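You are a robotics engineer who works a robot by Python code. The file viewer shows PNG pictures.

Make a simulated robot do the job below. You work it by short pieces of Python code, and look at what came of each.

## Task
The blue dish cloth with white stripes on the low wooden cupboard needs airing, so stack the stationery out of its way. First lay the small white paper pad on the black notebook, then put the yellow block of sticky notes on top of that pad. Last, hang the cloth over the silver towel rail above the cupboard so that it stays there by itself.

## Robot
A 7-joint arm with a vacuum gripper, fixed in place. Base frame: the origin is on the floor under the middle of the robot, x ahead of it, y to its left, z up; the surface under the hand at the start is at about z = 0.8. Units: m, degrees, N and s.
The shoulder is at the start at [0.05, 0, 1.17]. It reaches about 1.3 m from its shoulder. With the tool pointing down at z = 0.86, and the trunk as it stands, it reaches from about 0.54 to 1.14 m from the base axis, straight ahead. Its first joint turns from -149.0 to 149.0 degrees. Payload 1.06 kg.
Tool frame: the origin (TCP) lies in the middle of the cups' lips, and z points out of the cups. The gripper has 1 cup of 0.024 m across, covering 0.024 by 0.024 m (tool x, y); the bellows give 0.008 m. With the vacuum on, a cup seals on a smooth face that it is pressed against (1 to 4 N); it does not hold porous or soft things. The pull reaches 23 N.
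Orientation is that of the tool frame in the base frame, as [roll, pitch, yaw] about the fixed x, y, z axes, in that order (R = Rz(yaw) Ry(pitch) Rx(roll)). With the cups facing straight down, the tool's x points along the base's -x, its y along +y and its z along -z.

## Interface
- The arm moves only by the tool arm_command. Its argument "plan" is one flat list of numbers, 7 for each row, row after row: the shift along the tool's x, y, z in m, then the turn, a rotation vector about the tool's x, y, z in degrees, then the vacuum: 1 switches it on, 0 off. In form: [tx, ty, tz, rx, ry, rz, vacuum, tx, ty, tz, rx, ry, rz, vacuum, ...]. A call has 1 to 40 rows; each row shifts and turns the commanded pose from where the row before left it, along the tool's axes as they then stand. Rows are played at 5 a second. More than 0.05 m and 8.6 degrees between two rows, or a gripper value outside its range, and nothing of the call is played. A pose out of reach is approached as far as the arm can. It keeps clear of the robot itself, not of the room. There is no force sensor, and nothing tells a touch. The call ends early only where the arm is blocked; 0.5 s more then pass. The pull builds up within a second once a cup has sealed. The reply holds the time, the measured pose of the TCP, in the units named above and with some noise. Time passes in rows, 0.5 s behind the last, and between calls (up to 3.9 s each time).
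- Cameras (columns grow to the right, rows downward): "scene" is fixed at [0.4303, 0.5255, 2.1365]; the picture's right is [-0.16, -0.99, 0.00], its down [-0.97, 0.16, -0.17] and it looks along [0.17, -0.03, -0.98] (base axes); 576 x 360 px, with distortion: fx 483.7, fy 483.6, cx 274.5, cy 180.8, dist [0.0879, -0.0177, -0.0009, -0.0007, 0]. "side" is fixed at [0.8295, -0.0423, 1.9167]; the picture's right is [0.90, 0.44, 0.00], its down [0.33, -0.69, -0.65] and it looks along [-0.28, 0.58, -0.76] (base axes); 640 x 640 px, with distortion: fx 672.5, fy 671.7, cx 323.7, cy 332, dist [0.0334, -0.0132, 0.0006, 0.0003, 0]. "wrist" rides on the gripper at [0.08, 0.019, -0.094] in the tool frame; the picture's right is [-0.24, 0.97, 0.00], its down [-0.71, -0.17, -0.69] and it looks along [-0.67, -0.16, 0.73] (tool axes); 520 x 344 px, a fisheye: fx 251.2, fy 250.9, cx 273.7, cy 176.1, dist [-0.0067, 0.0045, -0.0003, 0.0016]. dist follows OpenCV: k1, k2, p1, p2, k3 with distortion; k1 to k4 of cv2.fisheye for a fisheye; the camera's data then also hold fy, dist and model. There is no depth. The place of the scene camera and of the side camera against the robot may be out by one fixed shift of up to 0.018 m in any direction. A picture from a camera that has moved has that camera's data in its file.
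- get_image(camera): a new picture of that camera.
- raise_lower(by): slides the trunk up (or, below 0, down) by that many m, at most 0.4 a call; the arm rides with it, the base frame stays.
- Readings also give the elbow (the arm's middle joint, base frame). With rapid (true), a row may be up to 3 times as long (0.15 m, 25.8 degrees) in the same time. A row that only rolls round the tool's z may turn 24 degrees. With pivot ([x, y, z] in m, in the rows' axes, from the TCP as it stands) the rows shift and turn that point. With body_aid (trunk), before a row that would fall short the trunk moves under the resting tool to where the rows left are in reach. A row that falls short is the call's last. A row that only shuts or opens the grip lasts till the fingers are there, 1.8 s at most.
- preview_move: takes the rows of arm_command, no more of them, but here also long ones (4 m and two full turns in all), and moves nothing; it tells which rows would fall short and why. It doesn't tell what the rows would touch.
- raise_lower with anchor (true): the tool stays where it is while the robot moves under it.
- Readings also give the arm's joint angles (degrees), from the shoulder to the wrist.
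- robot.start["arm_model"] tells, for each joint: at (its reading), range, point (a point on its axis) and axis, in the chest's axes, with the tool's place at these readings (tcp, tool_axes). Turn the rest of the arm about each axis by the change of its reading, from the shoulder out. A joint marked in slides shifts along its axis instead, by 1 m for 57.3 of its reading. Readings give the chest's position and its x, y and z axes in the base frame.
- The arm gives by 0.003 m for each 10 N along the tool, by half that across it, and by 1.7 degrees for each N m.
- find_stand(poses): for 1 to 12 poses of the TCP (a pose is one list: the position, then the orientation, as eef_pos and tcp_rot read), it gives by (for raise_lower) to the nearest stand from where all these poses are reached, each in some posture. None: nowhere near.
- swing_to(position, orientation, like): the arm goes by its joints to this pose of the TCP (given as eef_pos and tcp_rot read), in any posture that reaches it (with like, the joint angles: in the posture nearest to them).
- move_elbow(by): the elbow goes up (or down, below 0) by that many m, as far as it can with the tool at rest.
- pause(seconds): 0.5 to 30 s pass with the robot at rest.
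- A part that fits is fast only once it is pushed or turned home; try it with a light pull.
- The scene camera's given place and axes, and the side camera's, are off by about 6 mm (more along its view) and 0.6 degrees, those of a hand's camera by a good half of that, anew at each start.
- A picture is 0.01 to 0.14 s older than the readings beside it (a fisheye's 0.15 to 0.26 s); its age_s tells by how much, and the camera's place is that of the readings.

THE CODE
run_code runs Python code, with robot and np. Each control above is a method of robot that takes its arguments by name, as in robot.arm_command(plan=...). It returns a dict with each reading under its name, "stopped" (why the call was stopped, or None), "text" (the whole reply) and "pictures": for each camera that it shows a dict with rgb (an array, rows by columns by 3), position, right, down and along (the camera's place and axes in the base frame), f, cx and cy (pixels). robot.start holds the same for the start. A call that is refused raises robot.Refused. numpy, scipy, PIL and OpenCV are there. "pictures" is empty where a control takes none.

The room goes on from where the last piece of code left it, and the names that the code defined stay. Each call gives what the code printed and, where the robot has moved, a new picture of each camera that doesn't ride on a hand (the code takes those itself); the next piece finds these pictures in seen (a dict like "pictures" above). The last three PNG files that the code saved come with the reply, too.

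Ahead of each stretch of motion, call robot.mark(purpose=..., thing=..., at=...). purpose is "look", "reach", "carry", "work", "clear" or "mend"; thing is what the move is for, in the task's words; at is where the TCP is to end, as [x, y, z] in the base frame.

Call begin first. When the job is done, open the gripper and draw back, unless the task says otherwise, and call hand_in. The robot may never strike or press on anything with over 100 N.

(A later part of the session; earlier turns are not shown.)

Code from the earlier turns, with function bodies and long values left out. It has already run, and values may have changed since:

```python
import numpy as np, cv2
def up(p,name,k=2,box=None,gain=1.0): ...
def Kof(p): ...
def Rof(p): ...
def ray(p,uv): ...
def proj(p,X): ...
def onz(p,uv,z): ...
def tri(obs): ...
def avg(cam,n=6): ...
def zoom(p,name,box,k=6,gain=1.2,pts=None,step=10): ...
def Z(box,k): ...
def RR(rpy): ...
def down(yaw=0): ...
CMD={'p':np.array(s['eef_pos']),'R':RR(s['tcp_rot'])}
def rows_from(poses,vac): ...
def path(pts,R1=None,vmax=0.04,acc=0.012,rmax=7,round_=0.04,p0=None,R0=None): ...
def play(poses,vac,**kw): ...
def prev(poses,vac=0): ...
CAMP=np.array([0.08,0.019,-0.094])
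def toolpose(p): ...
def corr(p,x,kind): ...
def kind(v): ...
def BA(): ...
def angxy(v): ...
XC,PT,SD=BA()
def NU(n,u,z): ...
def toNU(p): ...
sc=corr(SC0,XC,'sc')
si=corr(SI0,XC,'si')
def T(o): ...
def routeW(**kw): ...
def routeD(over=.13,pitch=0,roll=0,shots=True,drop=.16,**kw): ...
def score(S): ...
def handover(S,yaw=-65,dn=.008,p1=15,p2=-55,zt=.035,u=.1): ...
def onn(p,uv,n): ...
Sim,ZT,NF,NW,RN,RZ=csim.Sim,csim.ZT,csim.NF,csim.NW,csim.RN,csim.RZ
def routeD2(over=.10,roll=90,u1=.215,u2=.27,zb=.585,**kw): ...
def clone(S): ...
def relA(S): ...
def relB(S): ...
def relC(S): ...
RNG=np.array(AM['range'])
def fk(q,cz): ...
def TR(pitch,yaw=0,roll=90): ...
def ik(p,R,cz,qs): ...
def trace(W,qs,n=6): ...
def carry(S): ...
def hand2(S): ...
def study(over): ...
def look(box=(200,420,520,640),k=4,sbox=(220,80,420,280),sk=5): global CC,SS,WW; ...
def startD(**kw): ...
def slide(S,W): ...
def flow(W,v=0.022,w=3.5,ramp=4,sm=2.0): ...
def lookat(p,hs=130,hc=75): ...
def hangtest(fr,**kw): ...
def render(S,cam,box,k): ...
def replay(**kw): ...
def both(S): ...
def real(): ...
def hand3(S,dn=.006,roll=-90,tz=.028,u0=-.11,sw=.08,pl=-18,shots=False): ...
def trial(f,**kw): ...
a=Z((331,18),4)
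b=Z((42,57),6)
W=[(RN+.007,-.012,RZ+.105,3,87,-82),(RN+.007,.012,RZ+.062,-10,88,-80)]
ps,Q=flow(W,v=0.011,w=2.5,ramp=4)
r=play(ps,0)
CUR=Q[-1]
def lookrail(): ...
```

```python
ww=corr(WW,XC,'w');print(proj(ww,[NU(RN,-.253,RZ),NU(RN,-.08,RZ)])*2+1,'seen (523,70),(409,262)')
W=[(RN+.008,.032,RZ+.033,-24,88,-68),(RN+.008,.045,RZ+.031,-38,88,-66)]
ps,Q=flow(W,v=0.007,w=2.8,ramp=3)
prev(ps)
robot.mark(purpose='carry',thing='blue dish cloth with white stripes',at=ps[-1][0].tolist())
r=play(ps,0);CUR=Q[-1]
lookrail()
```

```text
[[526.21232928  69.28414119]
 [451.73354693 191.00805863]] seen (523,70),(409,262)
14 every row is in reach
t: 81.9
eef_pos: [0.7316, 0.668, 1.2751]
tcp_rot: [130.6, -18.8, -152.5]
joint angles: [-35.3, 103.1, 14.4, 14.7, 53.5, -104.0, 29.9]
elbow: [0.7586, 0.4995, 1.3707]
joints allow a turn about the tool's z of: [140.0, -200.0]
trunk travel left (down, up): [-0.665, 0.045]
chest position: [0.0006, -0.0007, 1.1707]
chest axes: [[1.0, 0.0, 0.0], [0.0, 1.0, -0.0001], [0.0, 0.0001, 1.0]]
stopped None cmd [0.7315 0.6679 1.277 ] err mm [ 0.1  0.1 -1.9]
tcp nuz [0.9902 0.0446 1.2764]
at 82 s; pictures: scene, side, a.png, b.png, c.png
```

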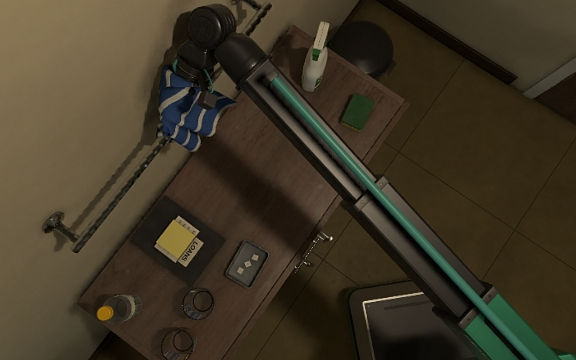

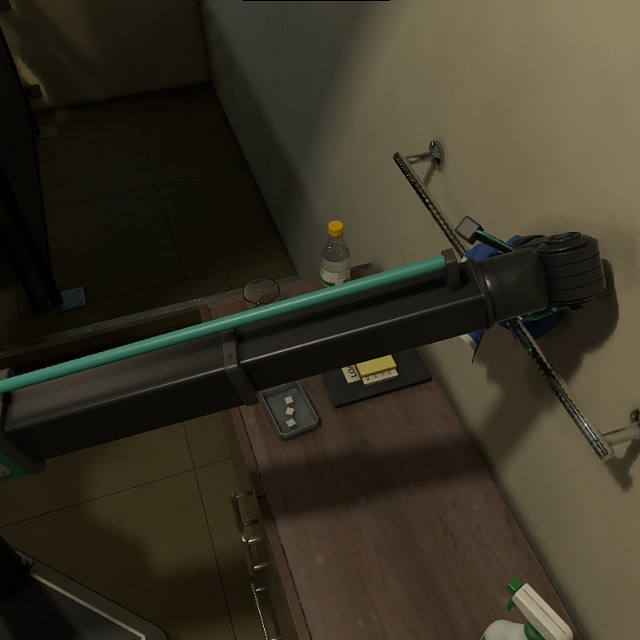

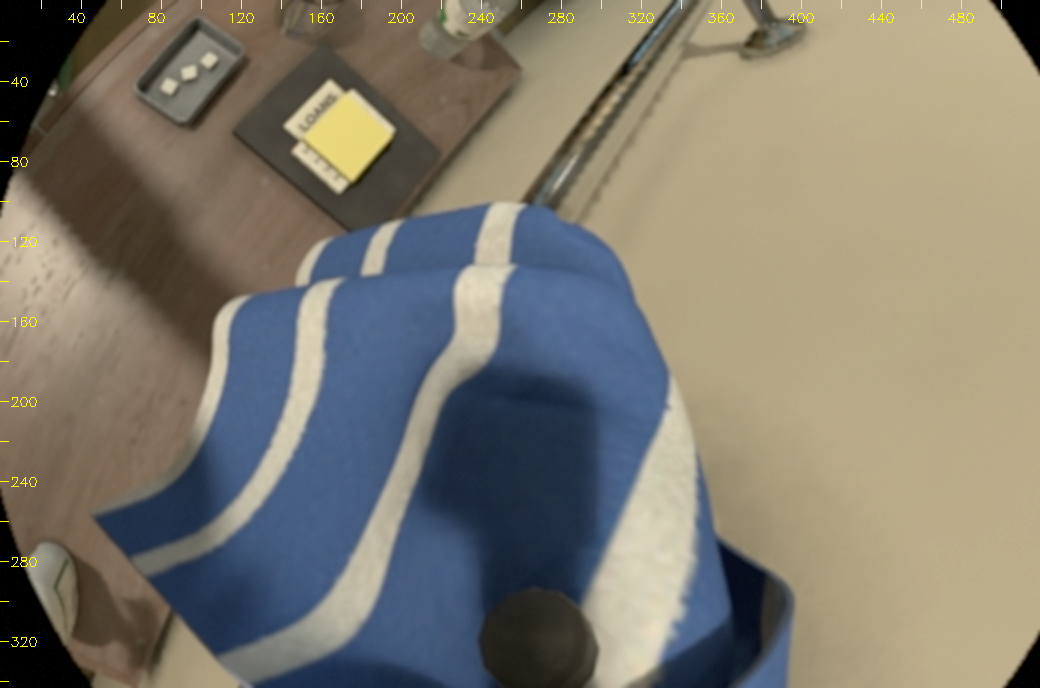

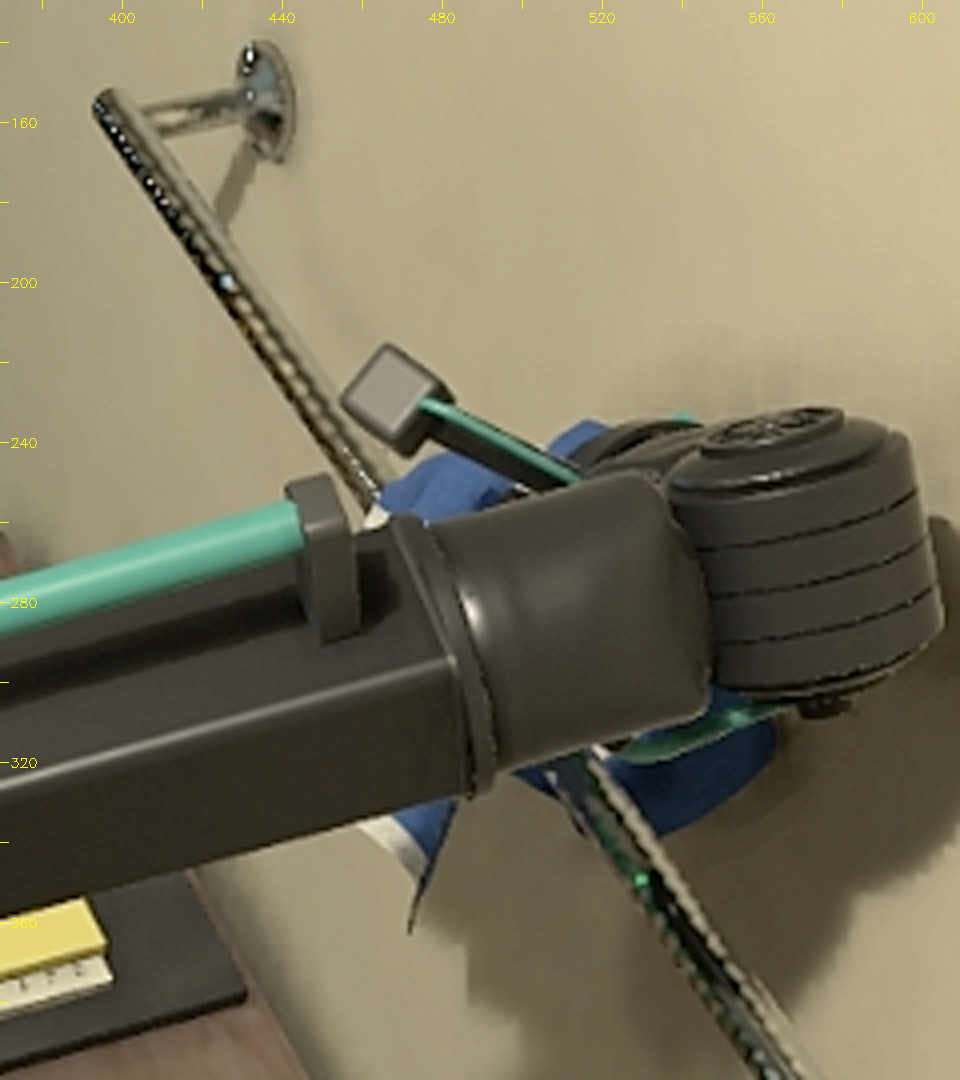

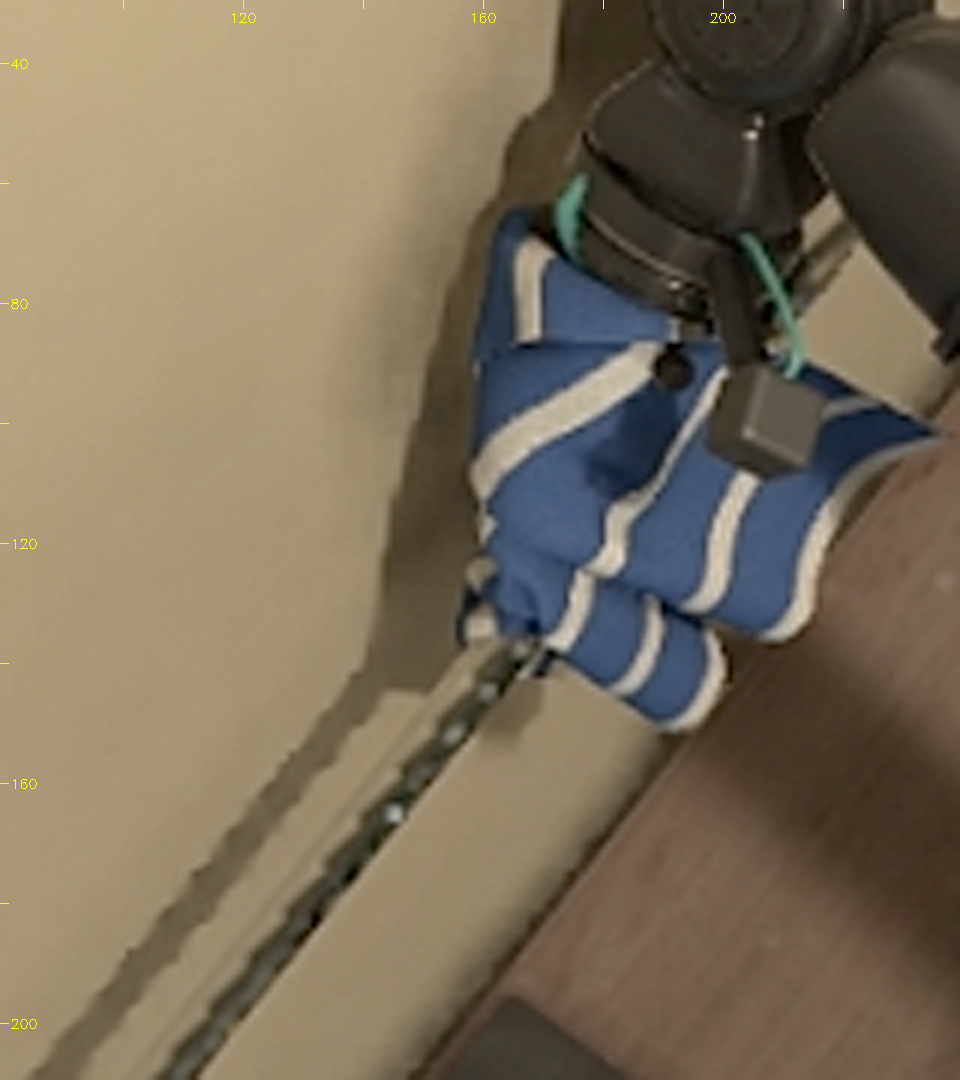

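```python
W=[(RN+.006,.075,RZ+.030,-68,88,-68)]
ps,Q=flow(W,v=0.006,w=2.8,ramp=3)
prev(ps)
robot.mark(purpose='carry',thing='blue dish cloth with white stripes',at=ps[-1][0].tolist())
r=play(ps,0);CUR=Q[-1]
look(box=(400,170,640,440),k=4,sbox=(110,20,270,200),sk=6)
```

```text
13 every row is in reach
t: 85.1
eef_pos: [0.7517, 0.6451, 1.2744]
tcp_rot: [159.5, -7.8, -157.5]
joint angles: [-38.3, 106.5, 14.7, 15.0, 22.9, -106.9, 23.8]
elbow: [0.7258, 0.5311, 1.4262]
joints allow a turn about the tool's z of: [140.0, -10.0]
trunk travel left (down, up): [-0.665, 0.045]
chest position: [0.0007, -0.0007, 1.1707]
chest axes: [[1.0, 0.0, -0.0001], [0.0, 1.0, -0.0001], [0.0001, 0.0001, 1.0]]
stopped None cmd [0.7513 0.6452 1.276 ] err mm [ 0.4 -0.1 -1.6]
tcp nuz [0.9887 0.0743 1.2755]
at 86 s; pictures: scene, side, a.png, b.png, c.png
```

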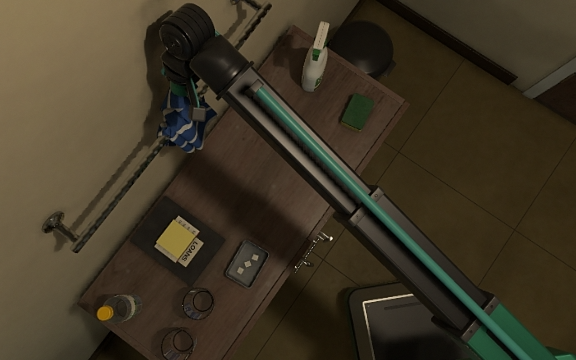

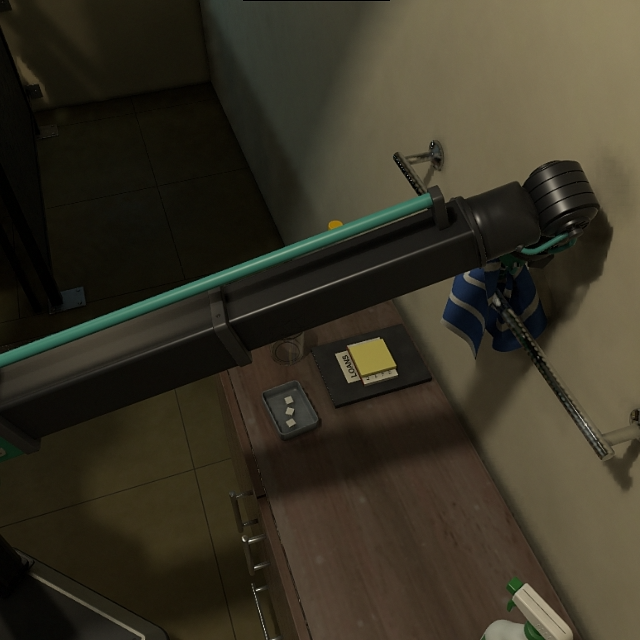

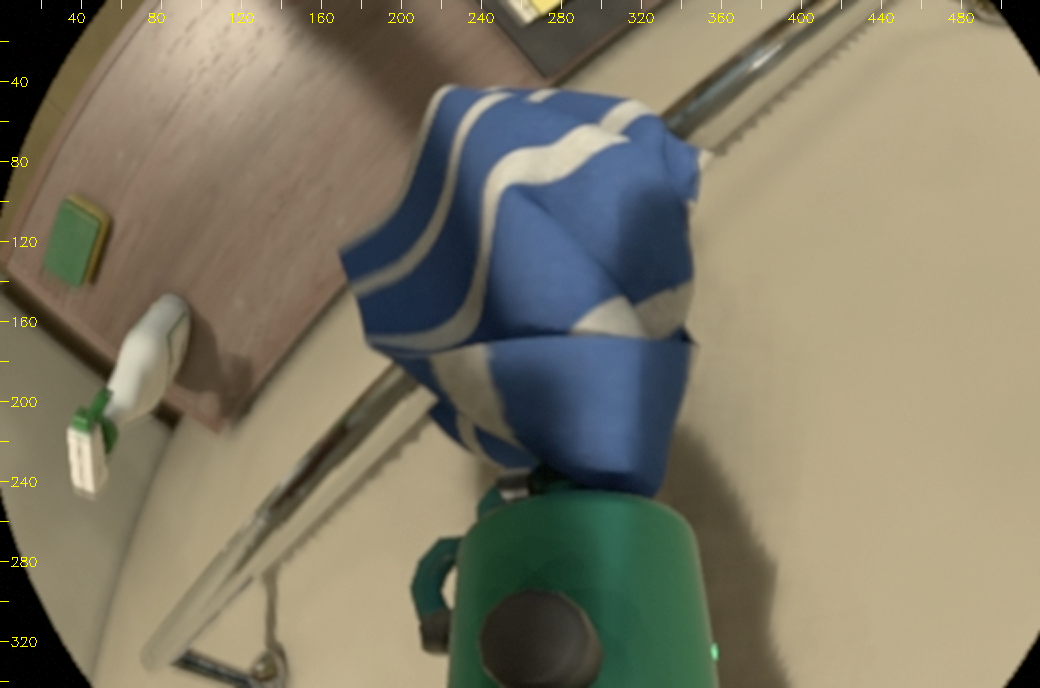

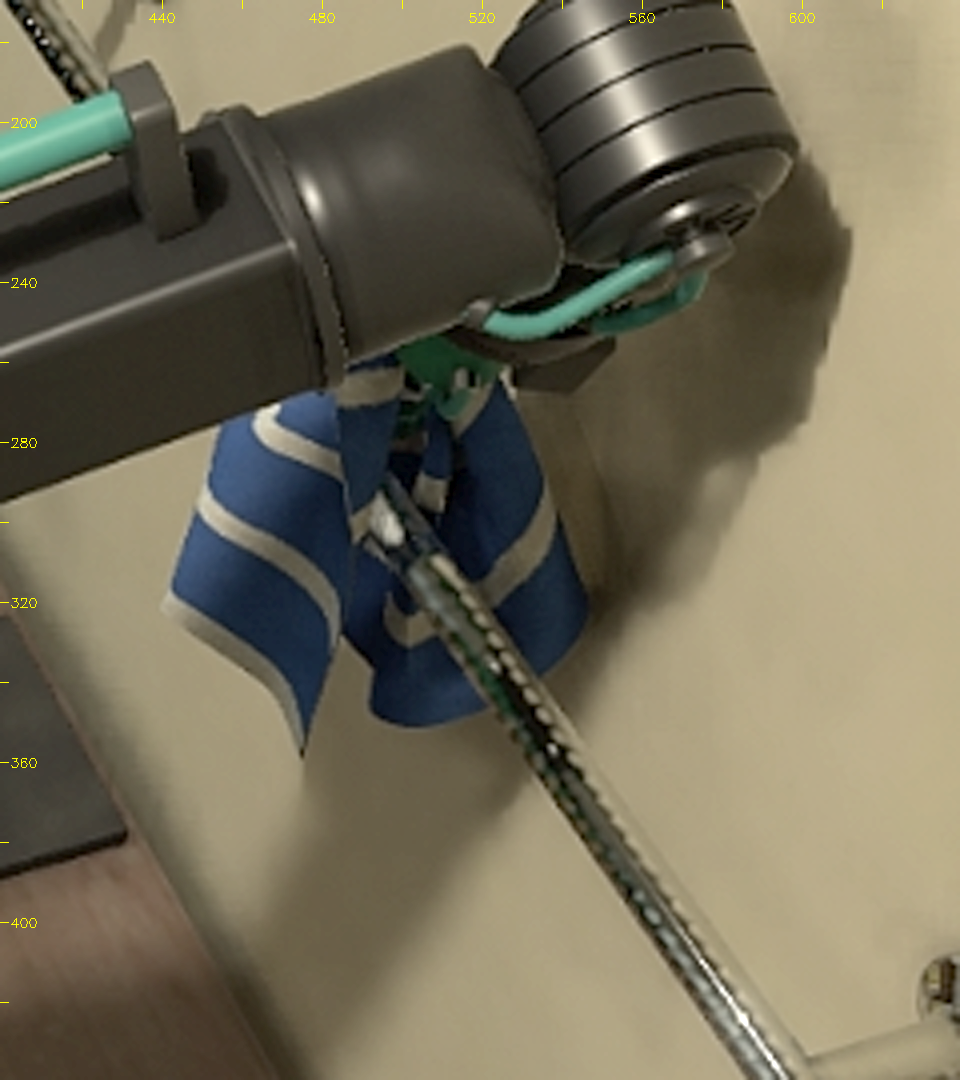

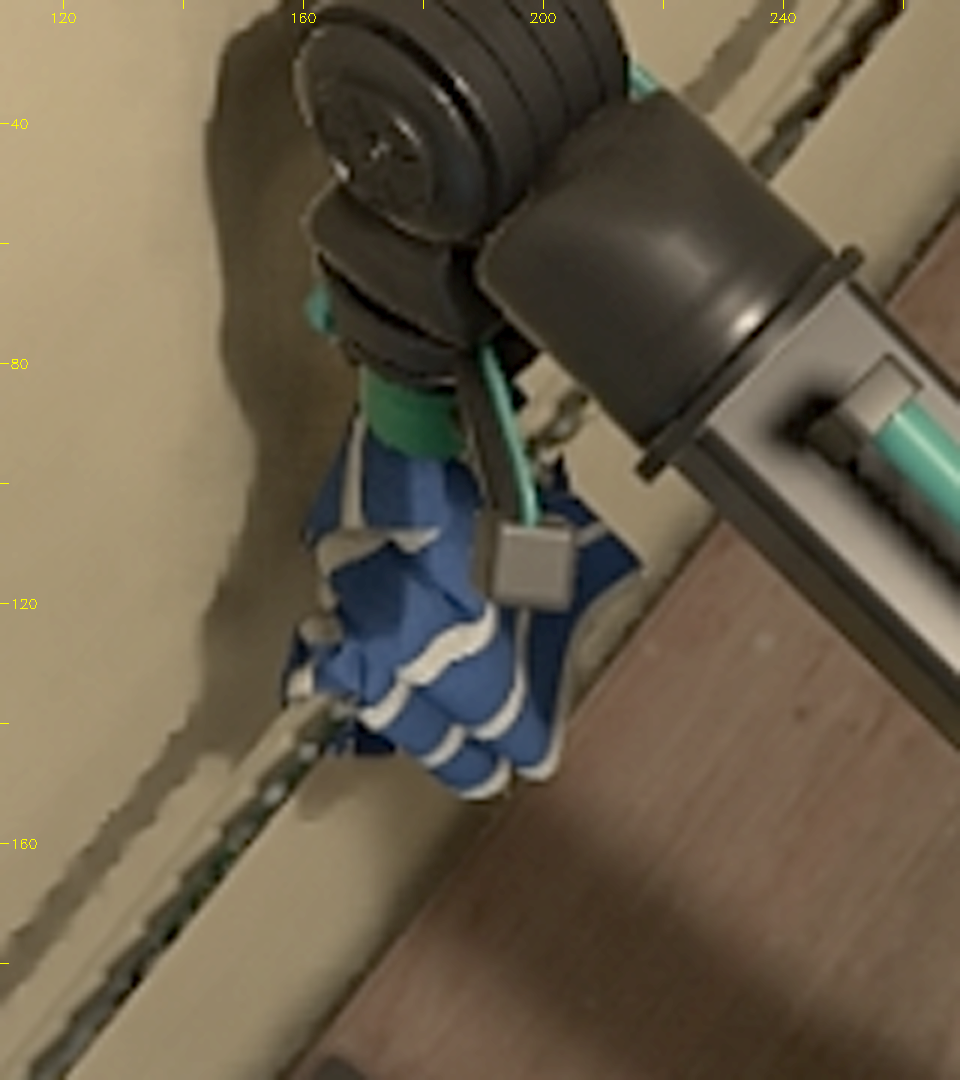

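```python
W=[(RN+.004,.12,RZ+.031,-76,88,-70),(RN+.003,.175,RZ+.036,-78,88,-72)]
ps,Q=flow(W,v=0.007,w=2.5,ramp=3)
prev(ps)
robot.mark(purpose='clear',thing='blue dish cloth with white stripes',at=ps[-1][0].tolist())
r=play(ps,0);CUR=Q[-1]
look(box=(400,170,640,440),k=4,sbox=(110,20,270,200),sk=6)
```

```text
17 every row is in reach
t: 89.9
eef_pos: [0.8205, 0.5726, 1.2813]
tcp_rot: [168.8, -3.6, -154.7]
joint angles: [-34.3, 107.3, 15.0, 15.3, 12.3, -108.6, 13.3]
elbow: [0.7665, 0.4909, 1.4376]
joints allow a turn about the tool's z of: [150.0, -10.0]
trunk travel left (down, up): [-0.665, 0.045]
chest position: [0.0006, -0.0007, 1.1707]
chest axes: [[1.0, 0.0, 0.0], [0.0, 1.0, -0.0002], [0.0, 0.0002, 1.0]]
stopped None cmd [0.8199 0.5724 1.282 ] err mm [ 0.6  0.2 -0.7]
tcp nuz [0.9856 0.1734 1.2815]
at 91 s; pictures: scene, side, a.png, b.png, c.png
```

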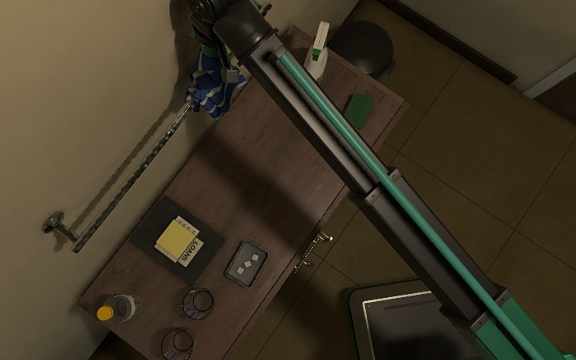

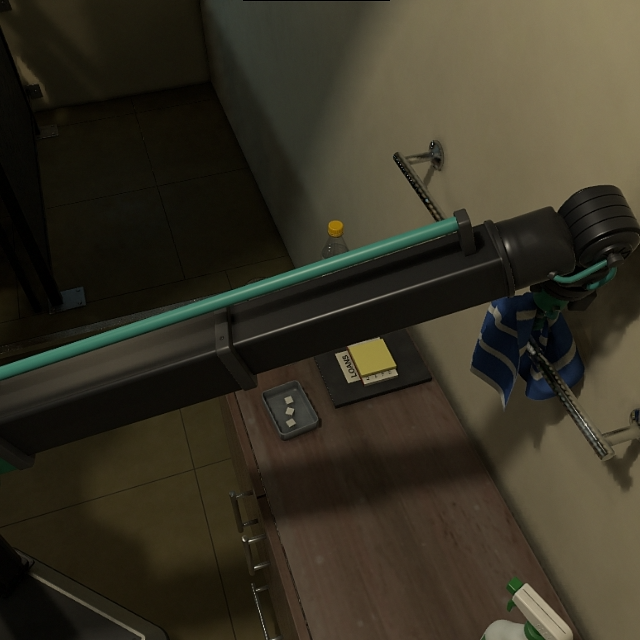

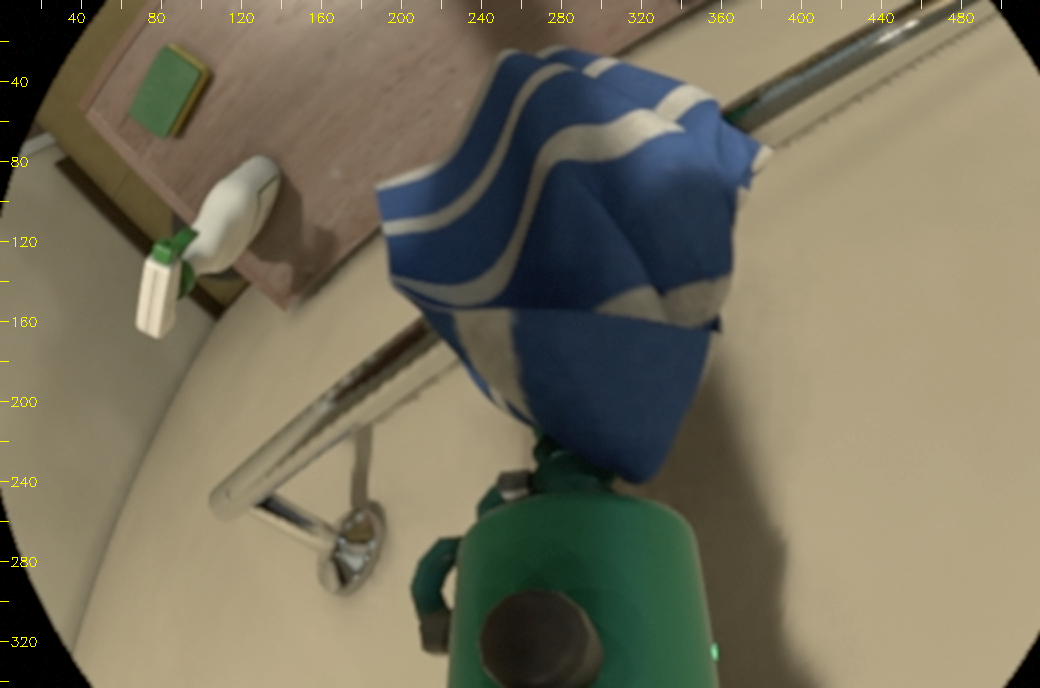

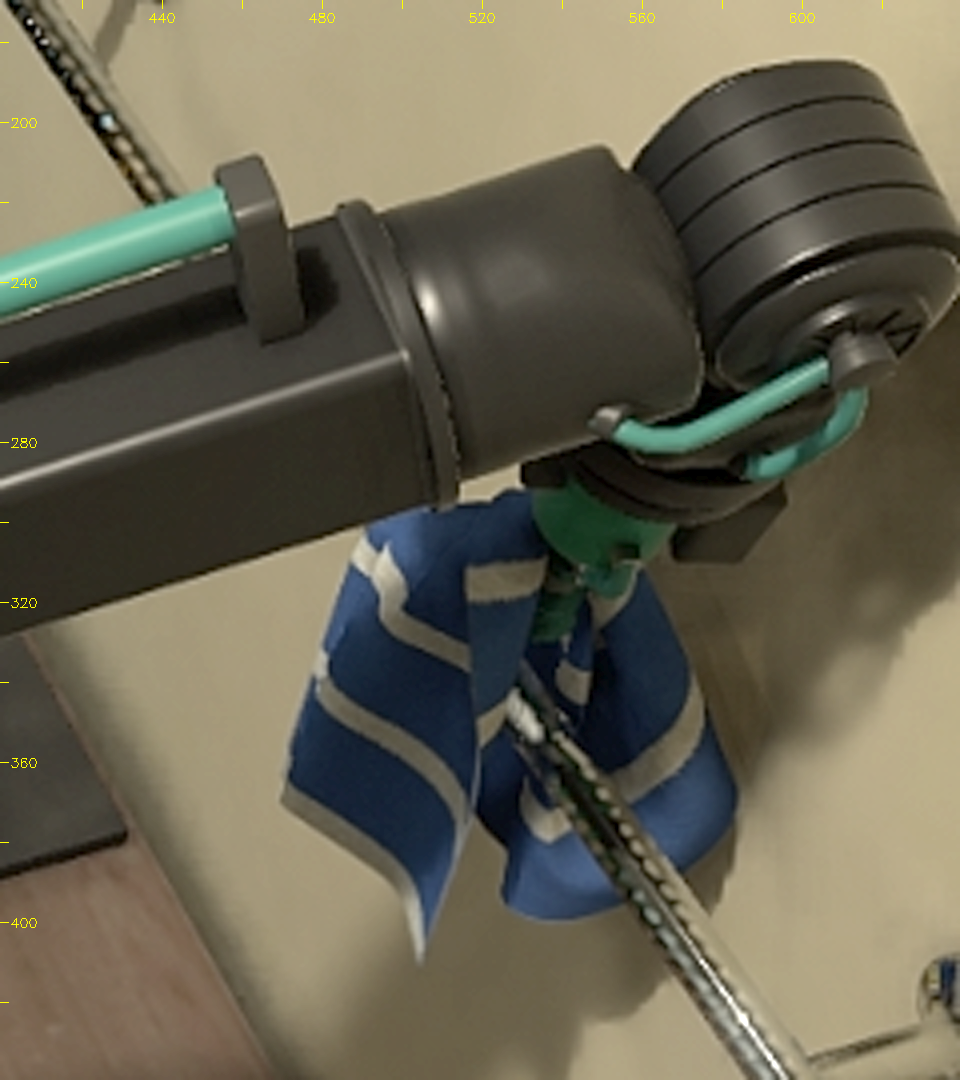

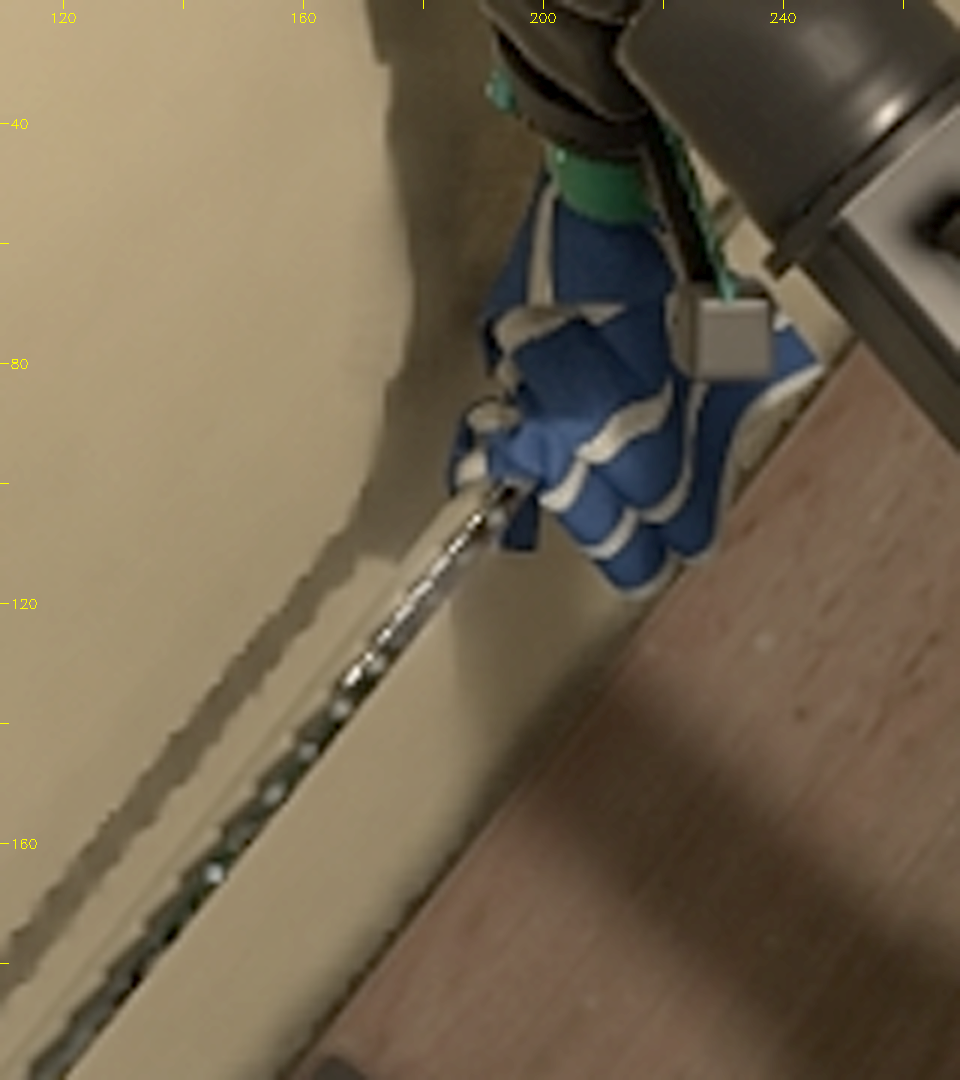

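```python
a=Z((400,170),4);b=Z((110,20),6);wz=Z((0,0),2);ww=corr(WW,XC,'w')
print('rear-left corner',T([(si,a(422,965)),(sc,b(822,368)),(ww,wz(375,187))]))
print('flute2 bottom',T([(si,a(283,798)),(sc,b(705,552)),(ww,wz(505,52))]))
print('s2 at flute2',T([(si,a(388,565)),(sc,b(630,430)),(ww,wz(640,125))]))
print('s3 at hem',T([(si,a(467,583)),(ww,wz(483,310))]))
print('front s3',T([(sc,b(468,470)),(ww,wz(762,158))]))
print('s3 top',T([(sc,b(520,328)),(ww,wz(705,295))]))
print('peak',T([(sc,b(545,180)),(ww,wz(645,482))]))
for n_ in(.99,1.01,1.03,1.045): print(n_,'wall hem',onn(si,a(560,918),n_).round(3),onn(si,a(738,795),n_).round(3),onn(si,a(503,895),n_).round(3))
P=CMD['p'];ax=CMD['R'].apply([0,0,1])
zoom(SS,'a.png',(490,280,590,380),10,gain=2.6,pts=proj(si,[P,P-ax*.02,P-ax*.05,NU(RN,.175,RZ),NU(RN,.12,RZ)]))
zoom(WW,'b.png',(170,10,400,260),4,gain=2.0,pts=proj(ww,[P,P-ax*.02,P-ax*.05,NU(RN,.175,RZ),NU(RN,.12,RZ)]))
```

```text
rear-left corner (array([0.946 , 0.2215, 1.1606]), [[-0.2, 0.2], [-1.0, 0.1], [-2.1, 0.1]])
flute2 bottom (array([0.9363, 0.1415, 1.16  ]), [[0.6, -0.7], [0.1, 0.9], [-1.4, 1.4]])
s2 at flute2 (array([0.9533, 0.1359, 1.2736]), [[-1.3, -1.4], [-1.6, -0.2], [-9.9, 1.2]])
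s3 at hem (array([0.954 , 0.1763, 1.3051]), [[0.3, -0.2], [-0.6, -1.0]])
front s3 (array([0.9911, 0.1003, 1.2542]), [[-0.0, -0.1], [-0.0, -0.3]])
s3 top (array([0.9941, 0.1408, 1.2873]), [[0.0, 0.1], [-0.0, 0.3]])
peak (array([1.0062, 0.1756, 1.3151]), [[-0.4, 0.5], [-2.1, 1.7]])
0.99 wall hem [0.99  0.229 1.178] [0.99  0.271 1.299] [0.99  0.202 1.155]
1.01 wall hem [1.01  0.211 1.144] [1.01  0.255 1.271] [1.01  0.183 1.12 ]
1.03 wall hem [1.03  0.193 1.11 ] [1.03  0.239 1.242] [1.03  0.164 1.085]
1.045 wall hem [1.045 0.18  1.084] [1.045 0.227 1.221] [1.045 0.15  1.058]
at 91 s; pictures: a.png, b.png
```

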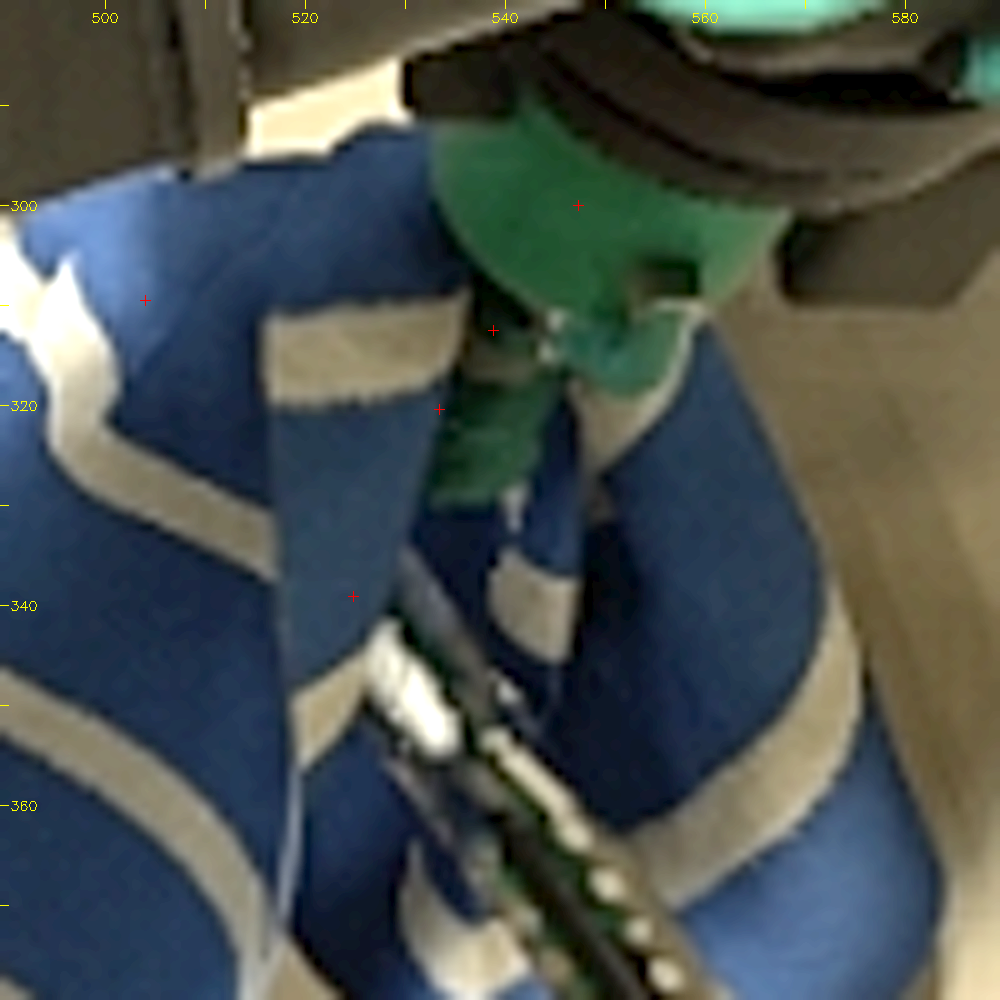

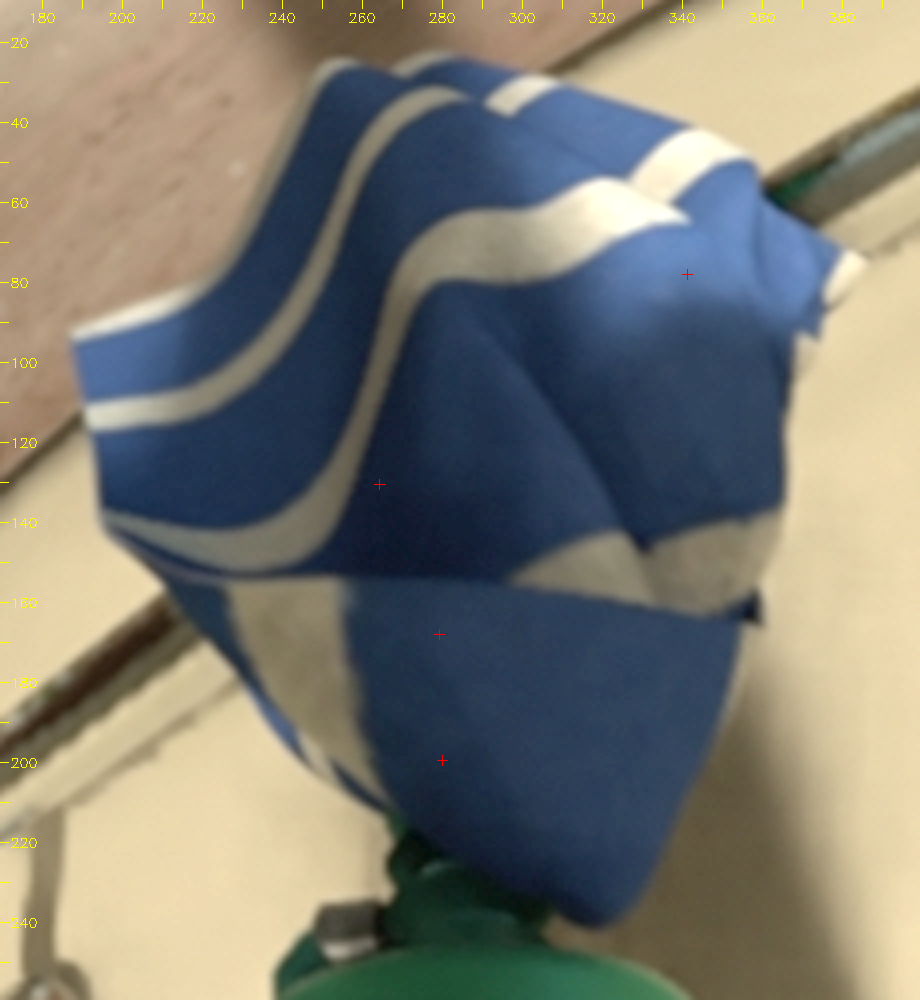

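```python
W=[(RN+.003,.178,RZ+.028,-100,89,-75),(RN+.003,.188,RZ+.027,-122,90,-78)]
ps,Q=flow(W,v=0.005,w=3.0,ramp=3)
prev(ps)
qs=np.array(r['joint angles']);lo=np.full(7,1e3);hi=-lo
for p,R in ps: qs=ik(p,R,1.1707,qs);lo=np.minimum(lo,qs);hi=np.maximum(hi,qs)
print(lo.round(1),hi.round(1),'camera',toNU(ps[-1][0]+ps[-1][1].apply(CAMP)).round(3),'wrist',toNU(ps[-1][0]+ps[-1][1].apply([0,0,-.193])).round(3))
assert (lo>RNG[:,0]).all() and (hi<RNG[:,1]).all()
robot.mark(purpose='clear',thing='blue dish cloth with white stripes',at=ps[-1][0].tolist())
r=play(ps,0);CUR=Q[-1]
look(box=(420,200,640,460),k=4,sbox=(130,0,290,170),sk=6)
```

```text
17 every row is in reach
[ -42.   105.6   14.5   14.5  -32.7 -108.6    1.1] [ -34.5  107.4   15.2   15.2   11.5 -101.6   12.8] camera [0.91  0.108 1.334] wrist [0.984 0.086 1.437]
t: 94.7
eef_pos: [0.8296, 0.5642, 1.272]
tcp_rot: [-148.3, 6.4, -145.5]
joint angles: [-42.0, 105.6, 14.4, 14.7, -33.0, -101.7, 1.4]
elbow: [0.6842, 0.5745, 1.4093]
joints allow a turn about the tool's z of: [170.0, -170.0]
trunk travel left (down, up): [-0.665, 0.045]
chest position: [0.0006, -0.0005, 1.1707]
chest axes: [[1.0, 0.0, 0.0], [0.0, 1.0, -0.0003], [0.0, 0.0003, 1.0]]
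stopped None cmd [0.8291 0.5632 1.273 ] err mm [ 0.5  1.  -1. ]
tcp nuz [0.9868 0.1873 1.2729]
at 96 s; pictures: scene, side, a.png, b.png, c.png
```

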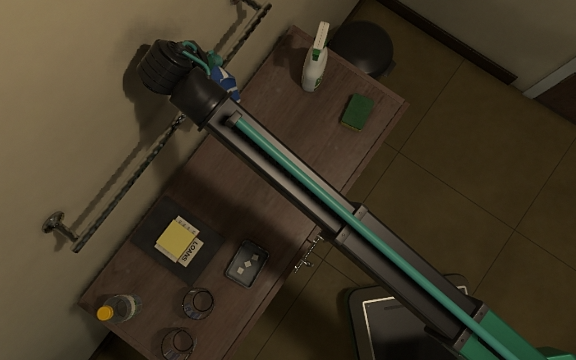

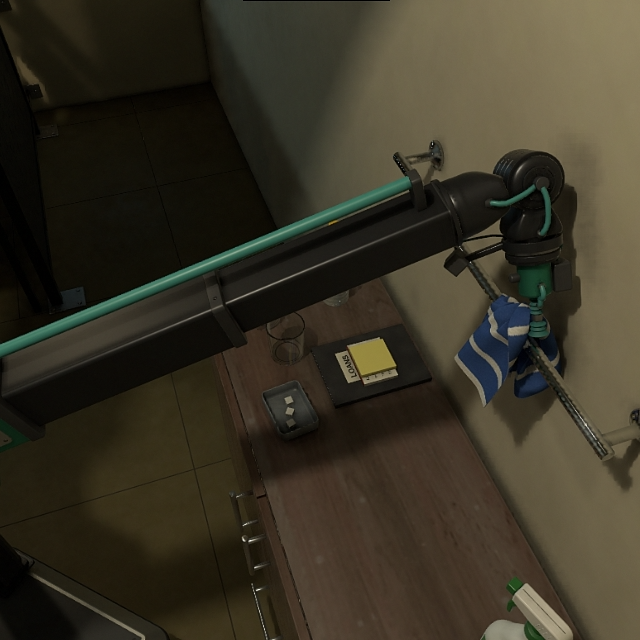

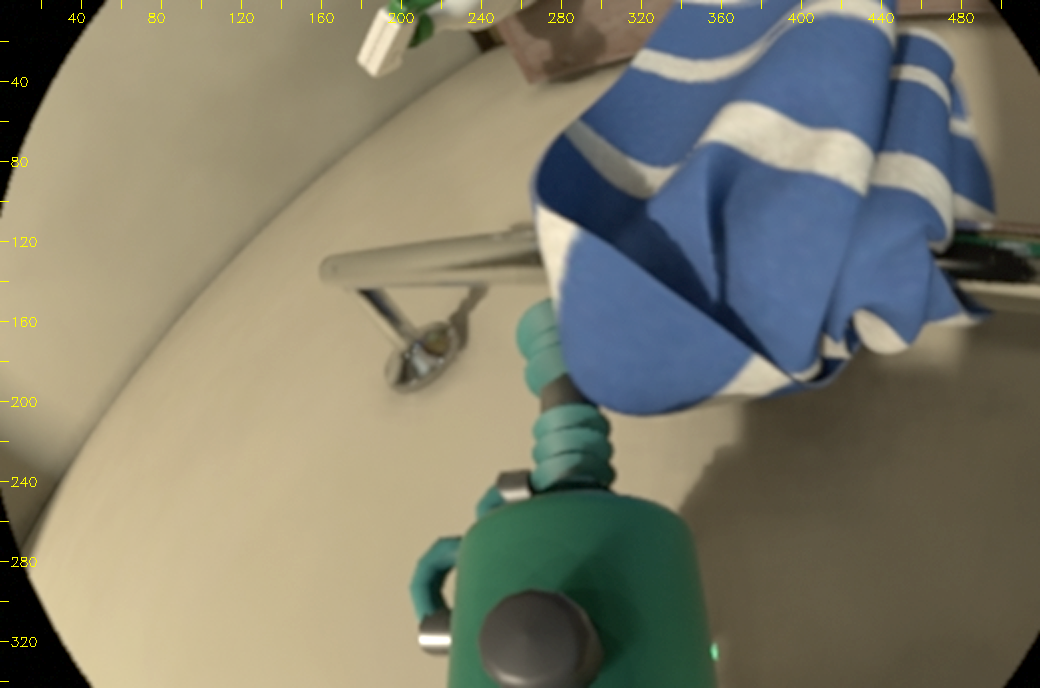

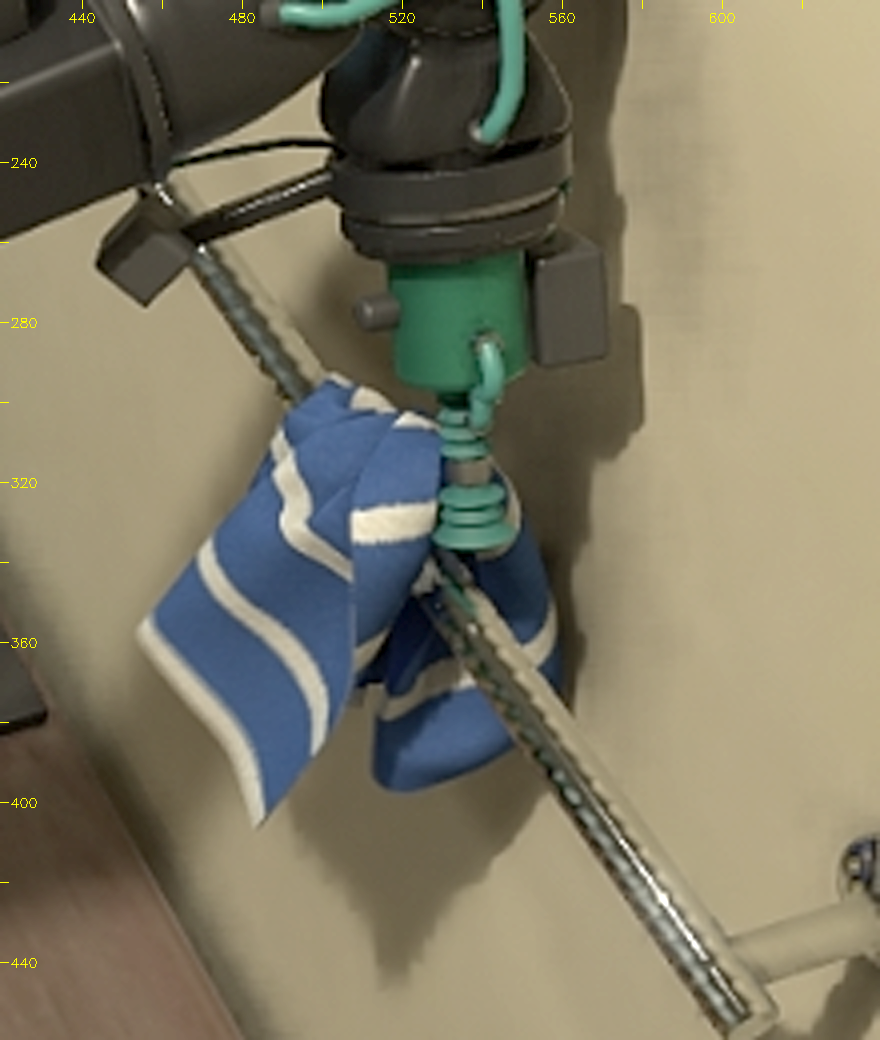

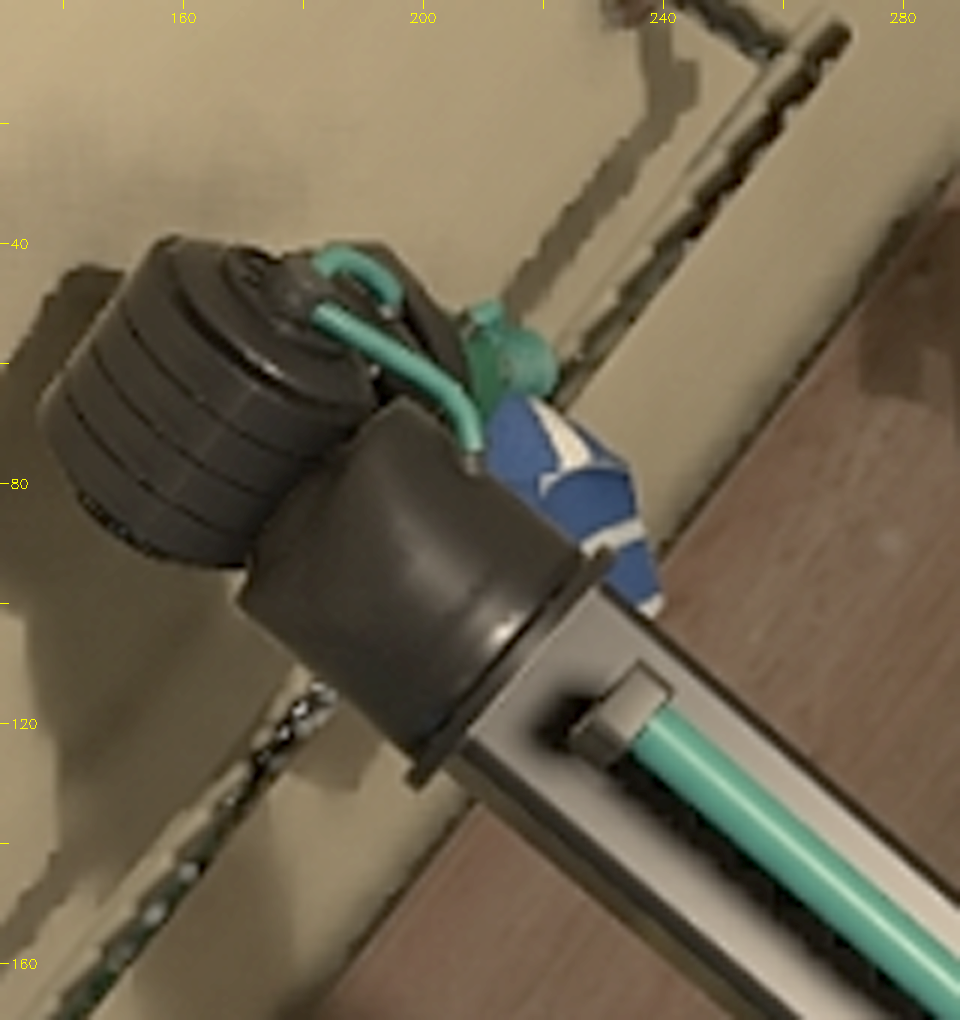

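```python
W=[(RN+.003,.212,RZ+.028,-122,90,-78),(RN,.245,RZ+.045,-116,90,-78)]
ps,Q=flow(W,v=0.005,w=2.0,ramp=3)
prev(ps)
robot.mark(purpose='clear',thing='blue dish cloth with white stripes',at=ps[-1][0].tolist())
r=play(ps,0);CUR=Q[-1]
look(box=(420,200,640,460),k=4,sbox=(130,0,290,170),sk=6)
```

```text
15 every row is in reach
t: 99.8
eef_pos: [0.8667, 0.5208, 1.2924]
tcp_rot: [-154.3, 5.0, -146.0]
joint angles: [-37.5, 107.1, 14.7, 15.0, -26.6, -102.4, -2.2]
elbow: [0.7306, 0.5233, 1.436]
joints allow a turn about the tool's z of: [170.0, -170.0]
trunk travel left (down, up): [-0.665, 0.045]
chest position: [0.0006, -0.0008, 1.1707]
chest axes: [[1.0, 0.0, 0.0], [0.0, 1.0, -0.0001], [0.0, 0.0001, 1.0]]
stopped None cmd [0.8673 0.5208 1.291 ] err mm [-0.6  0.   1.4]
tcp nuz [0.9811 0.2439 1.2914]
at 100 s; pictures: scene, side, a.png, b.png, c.png
```

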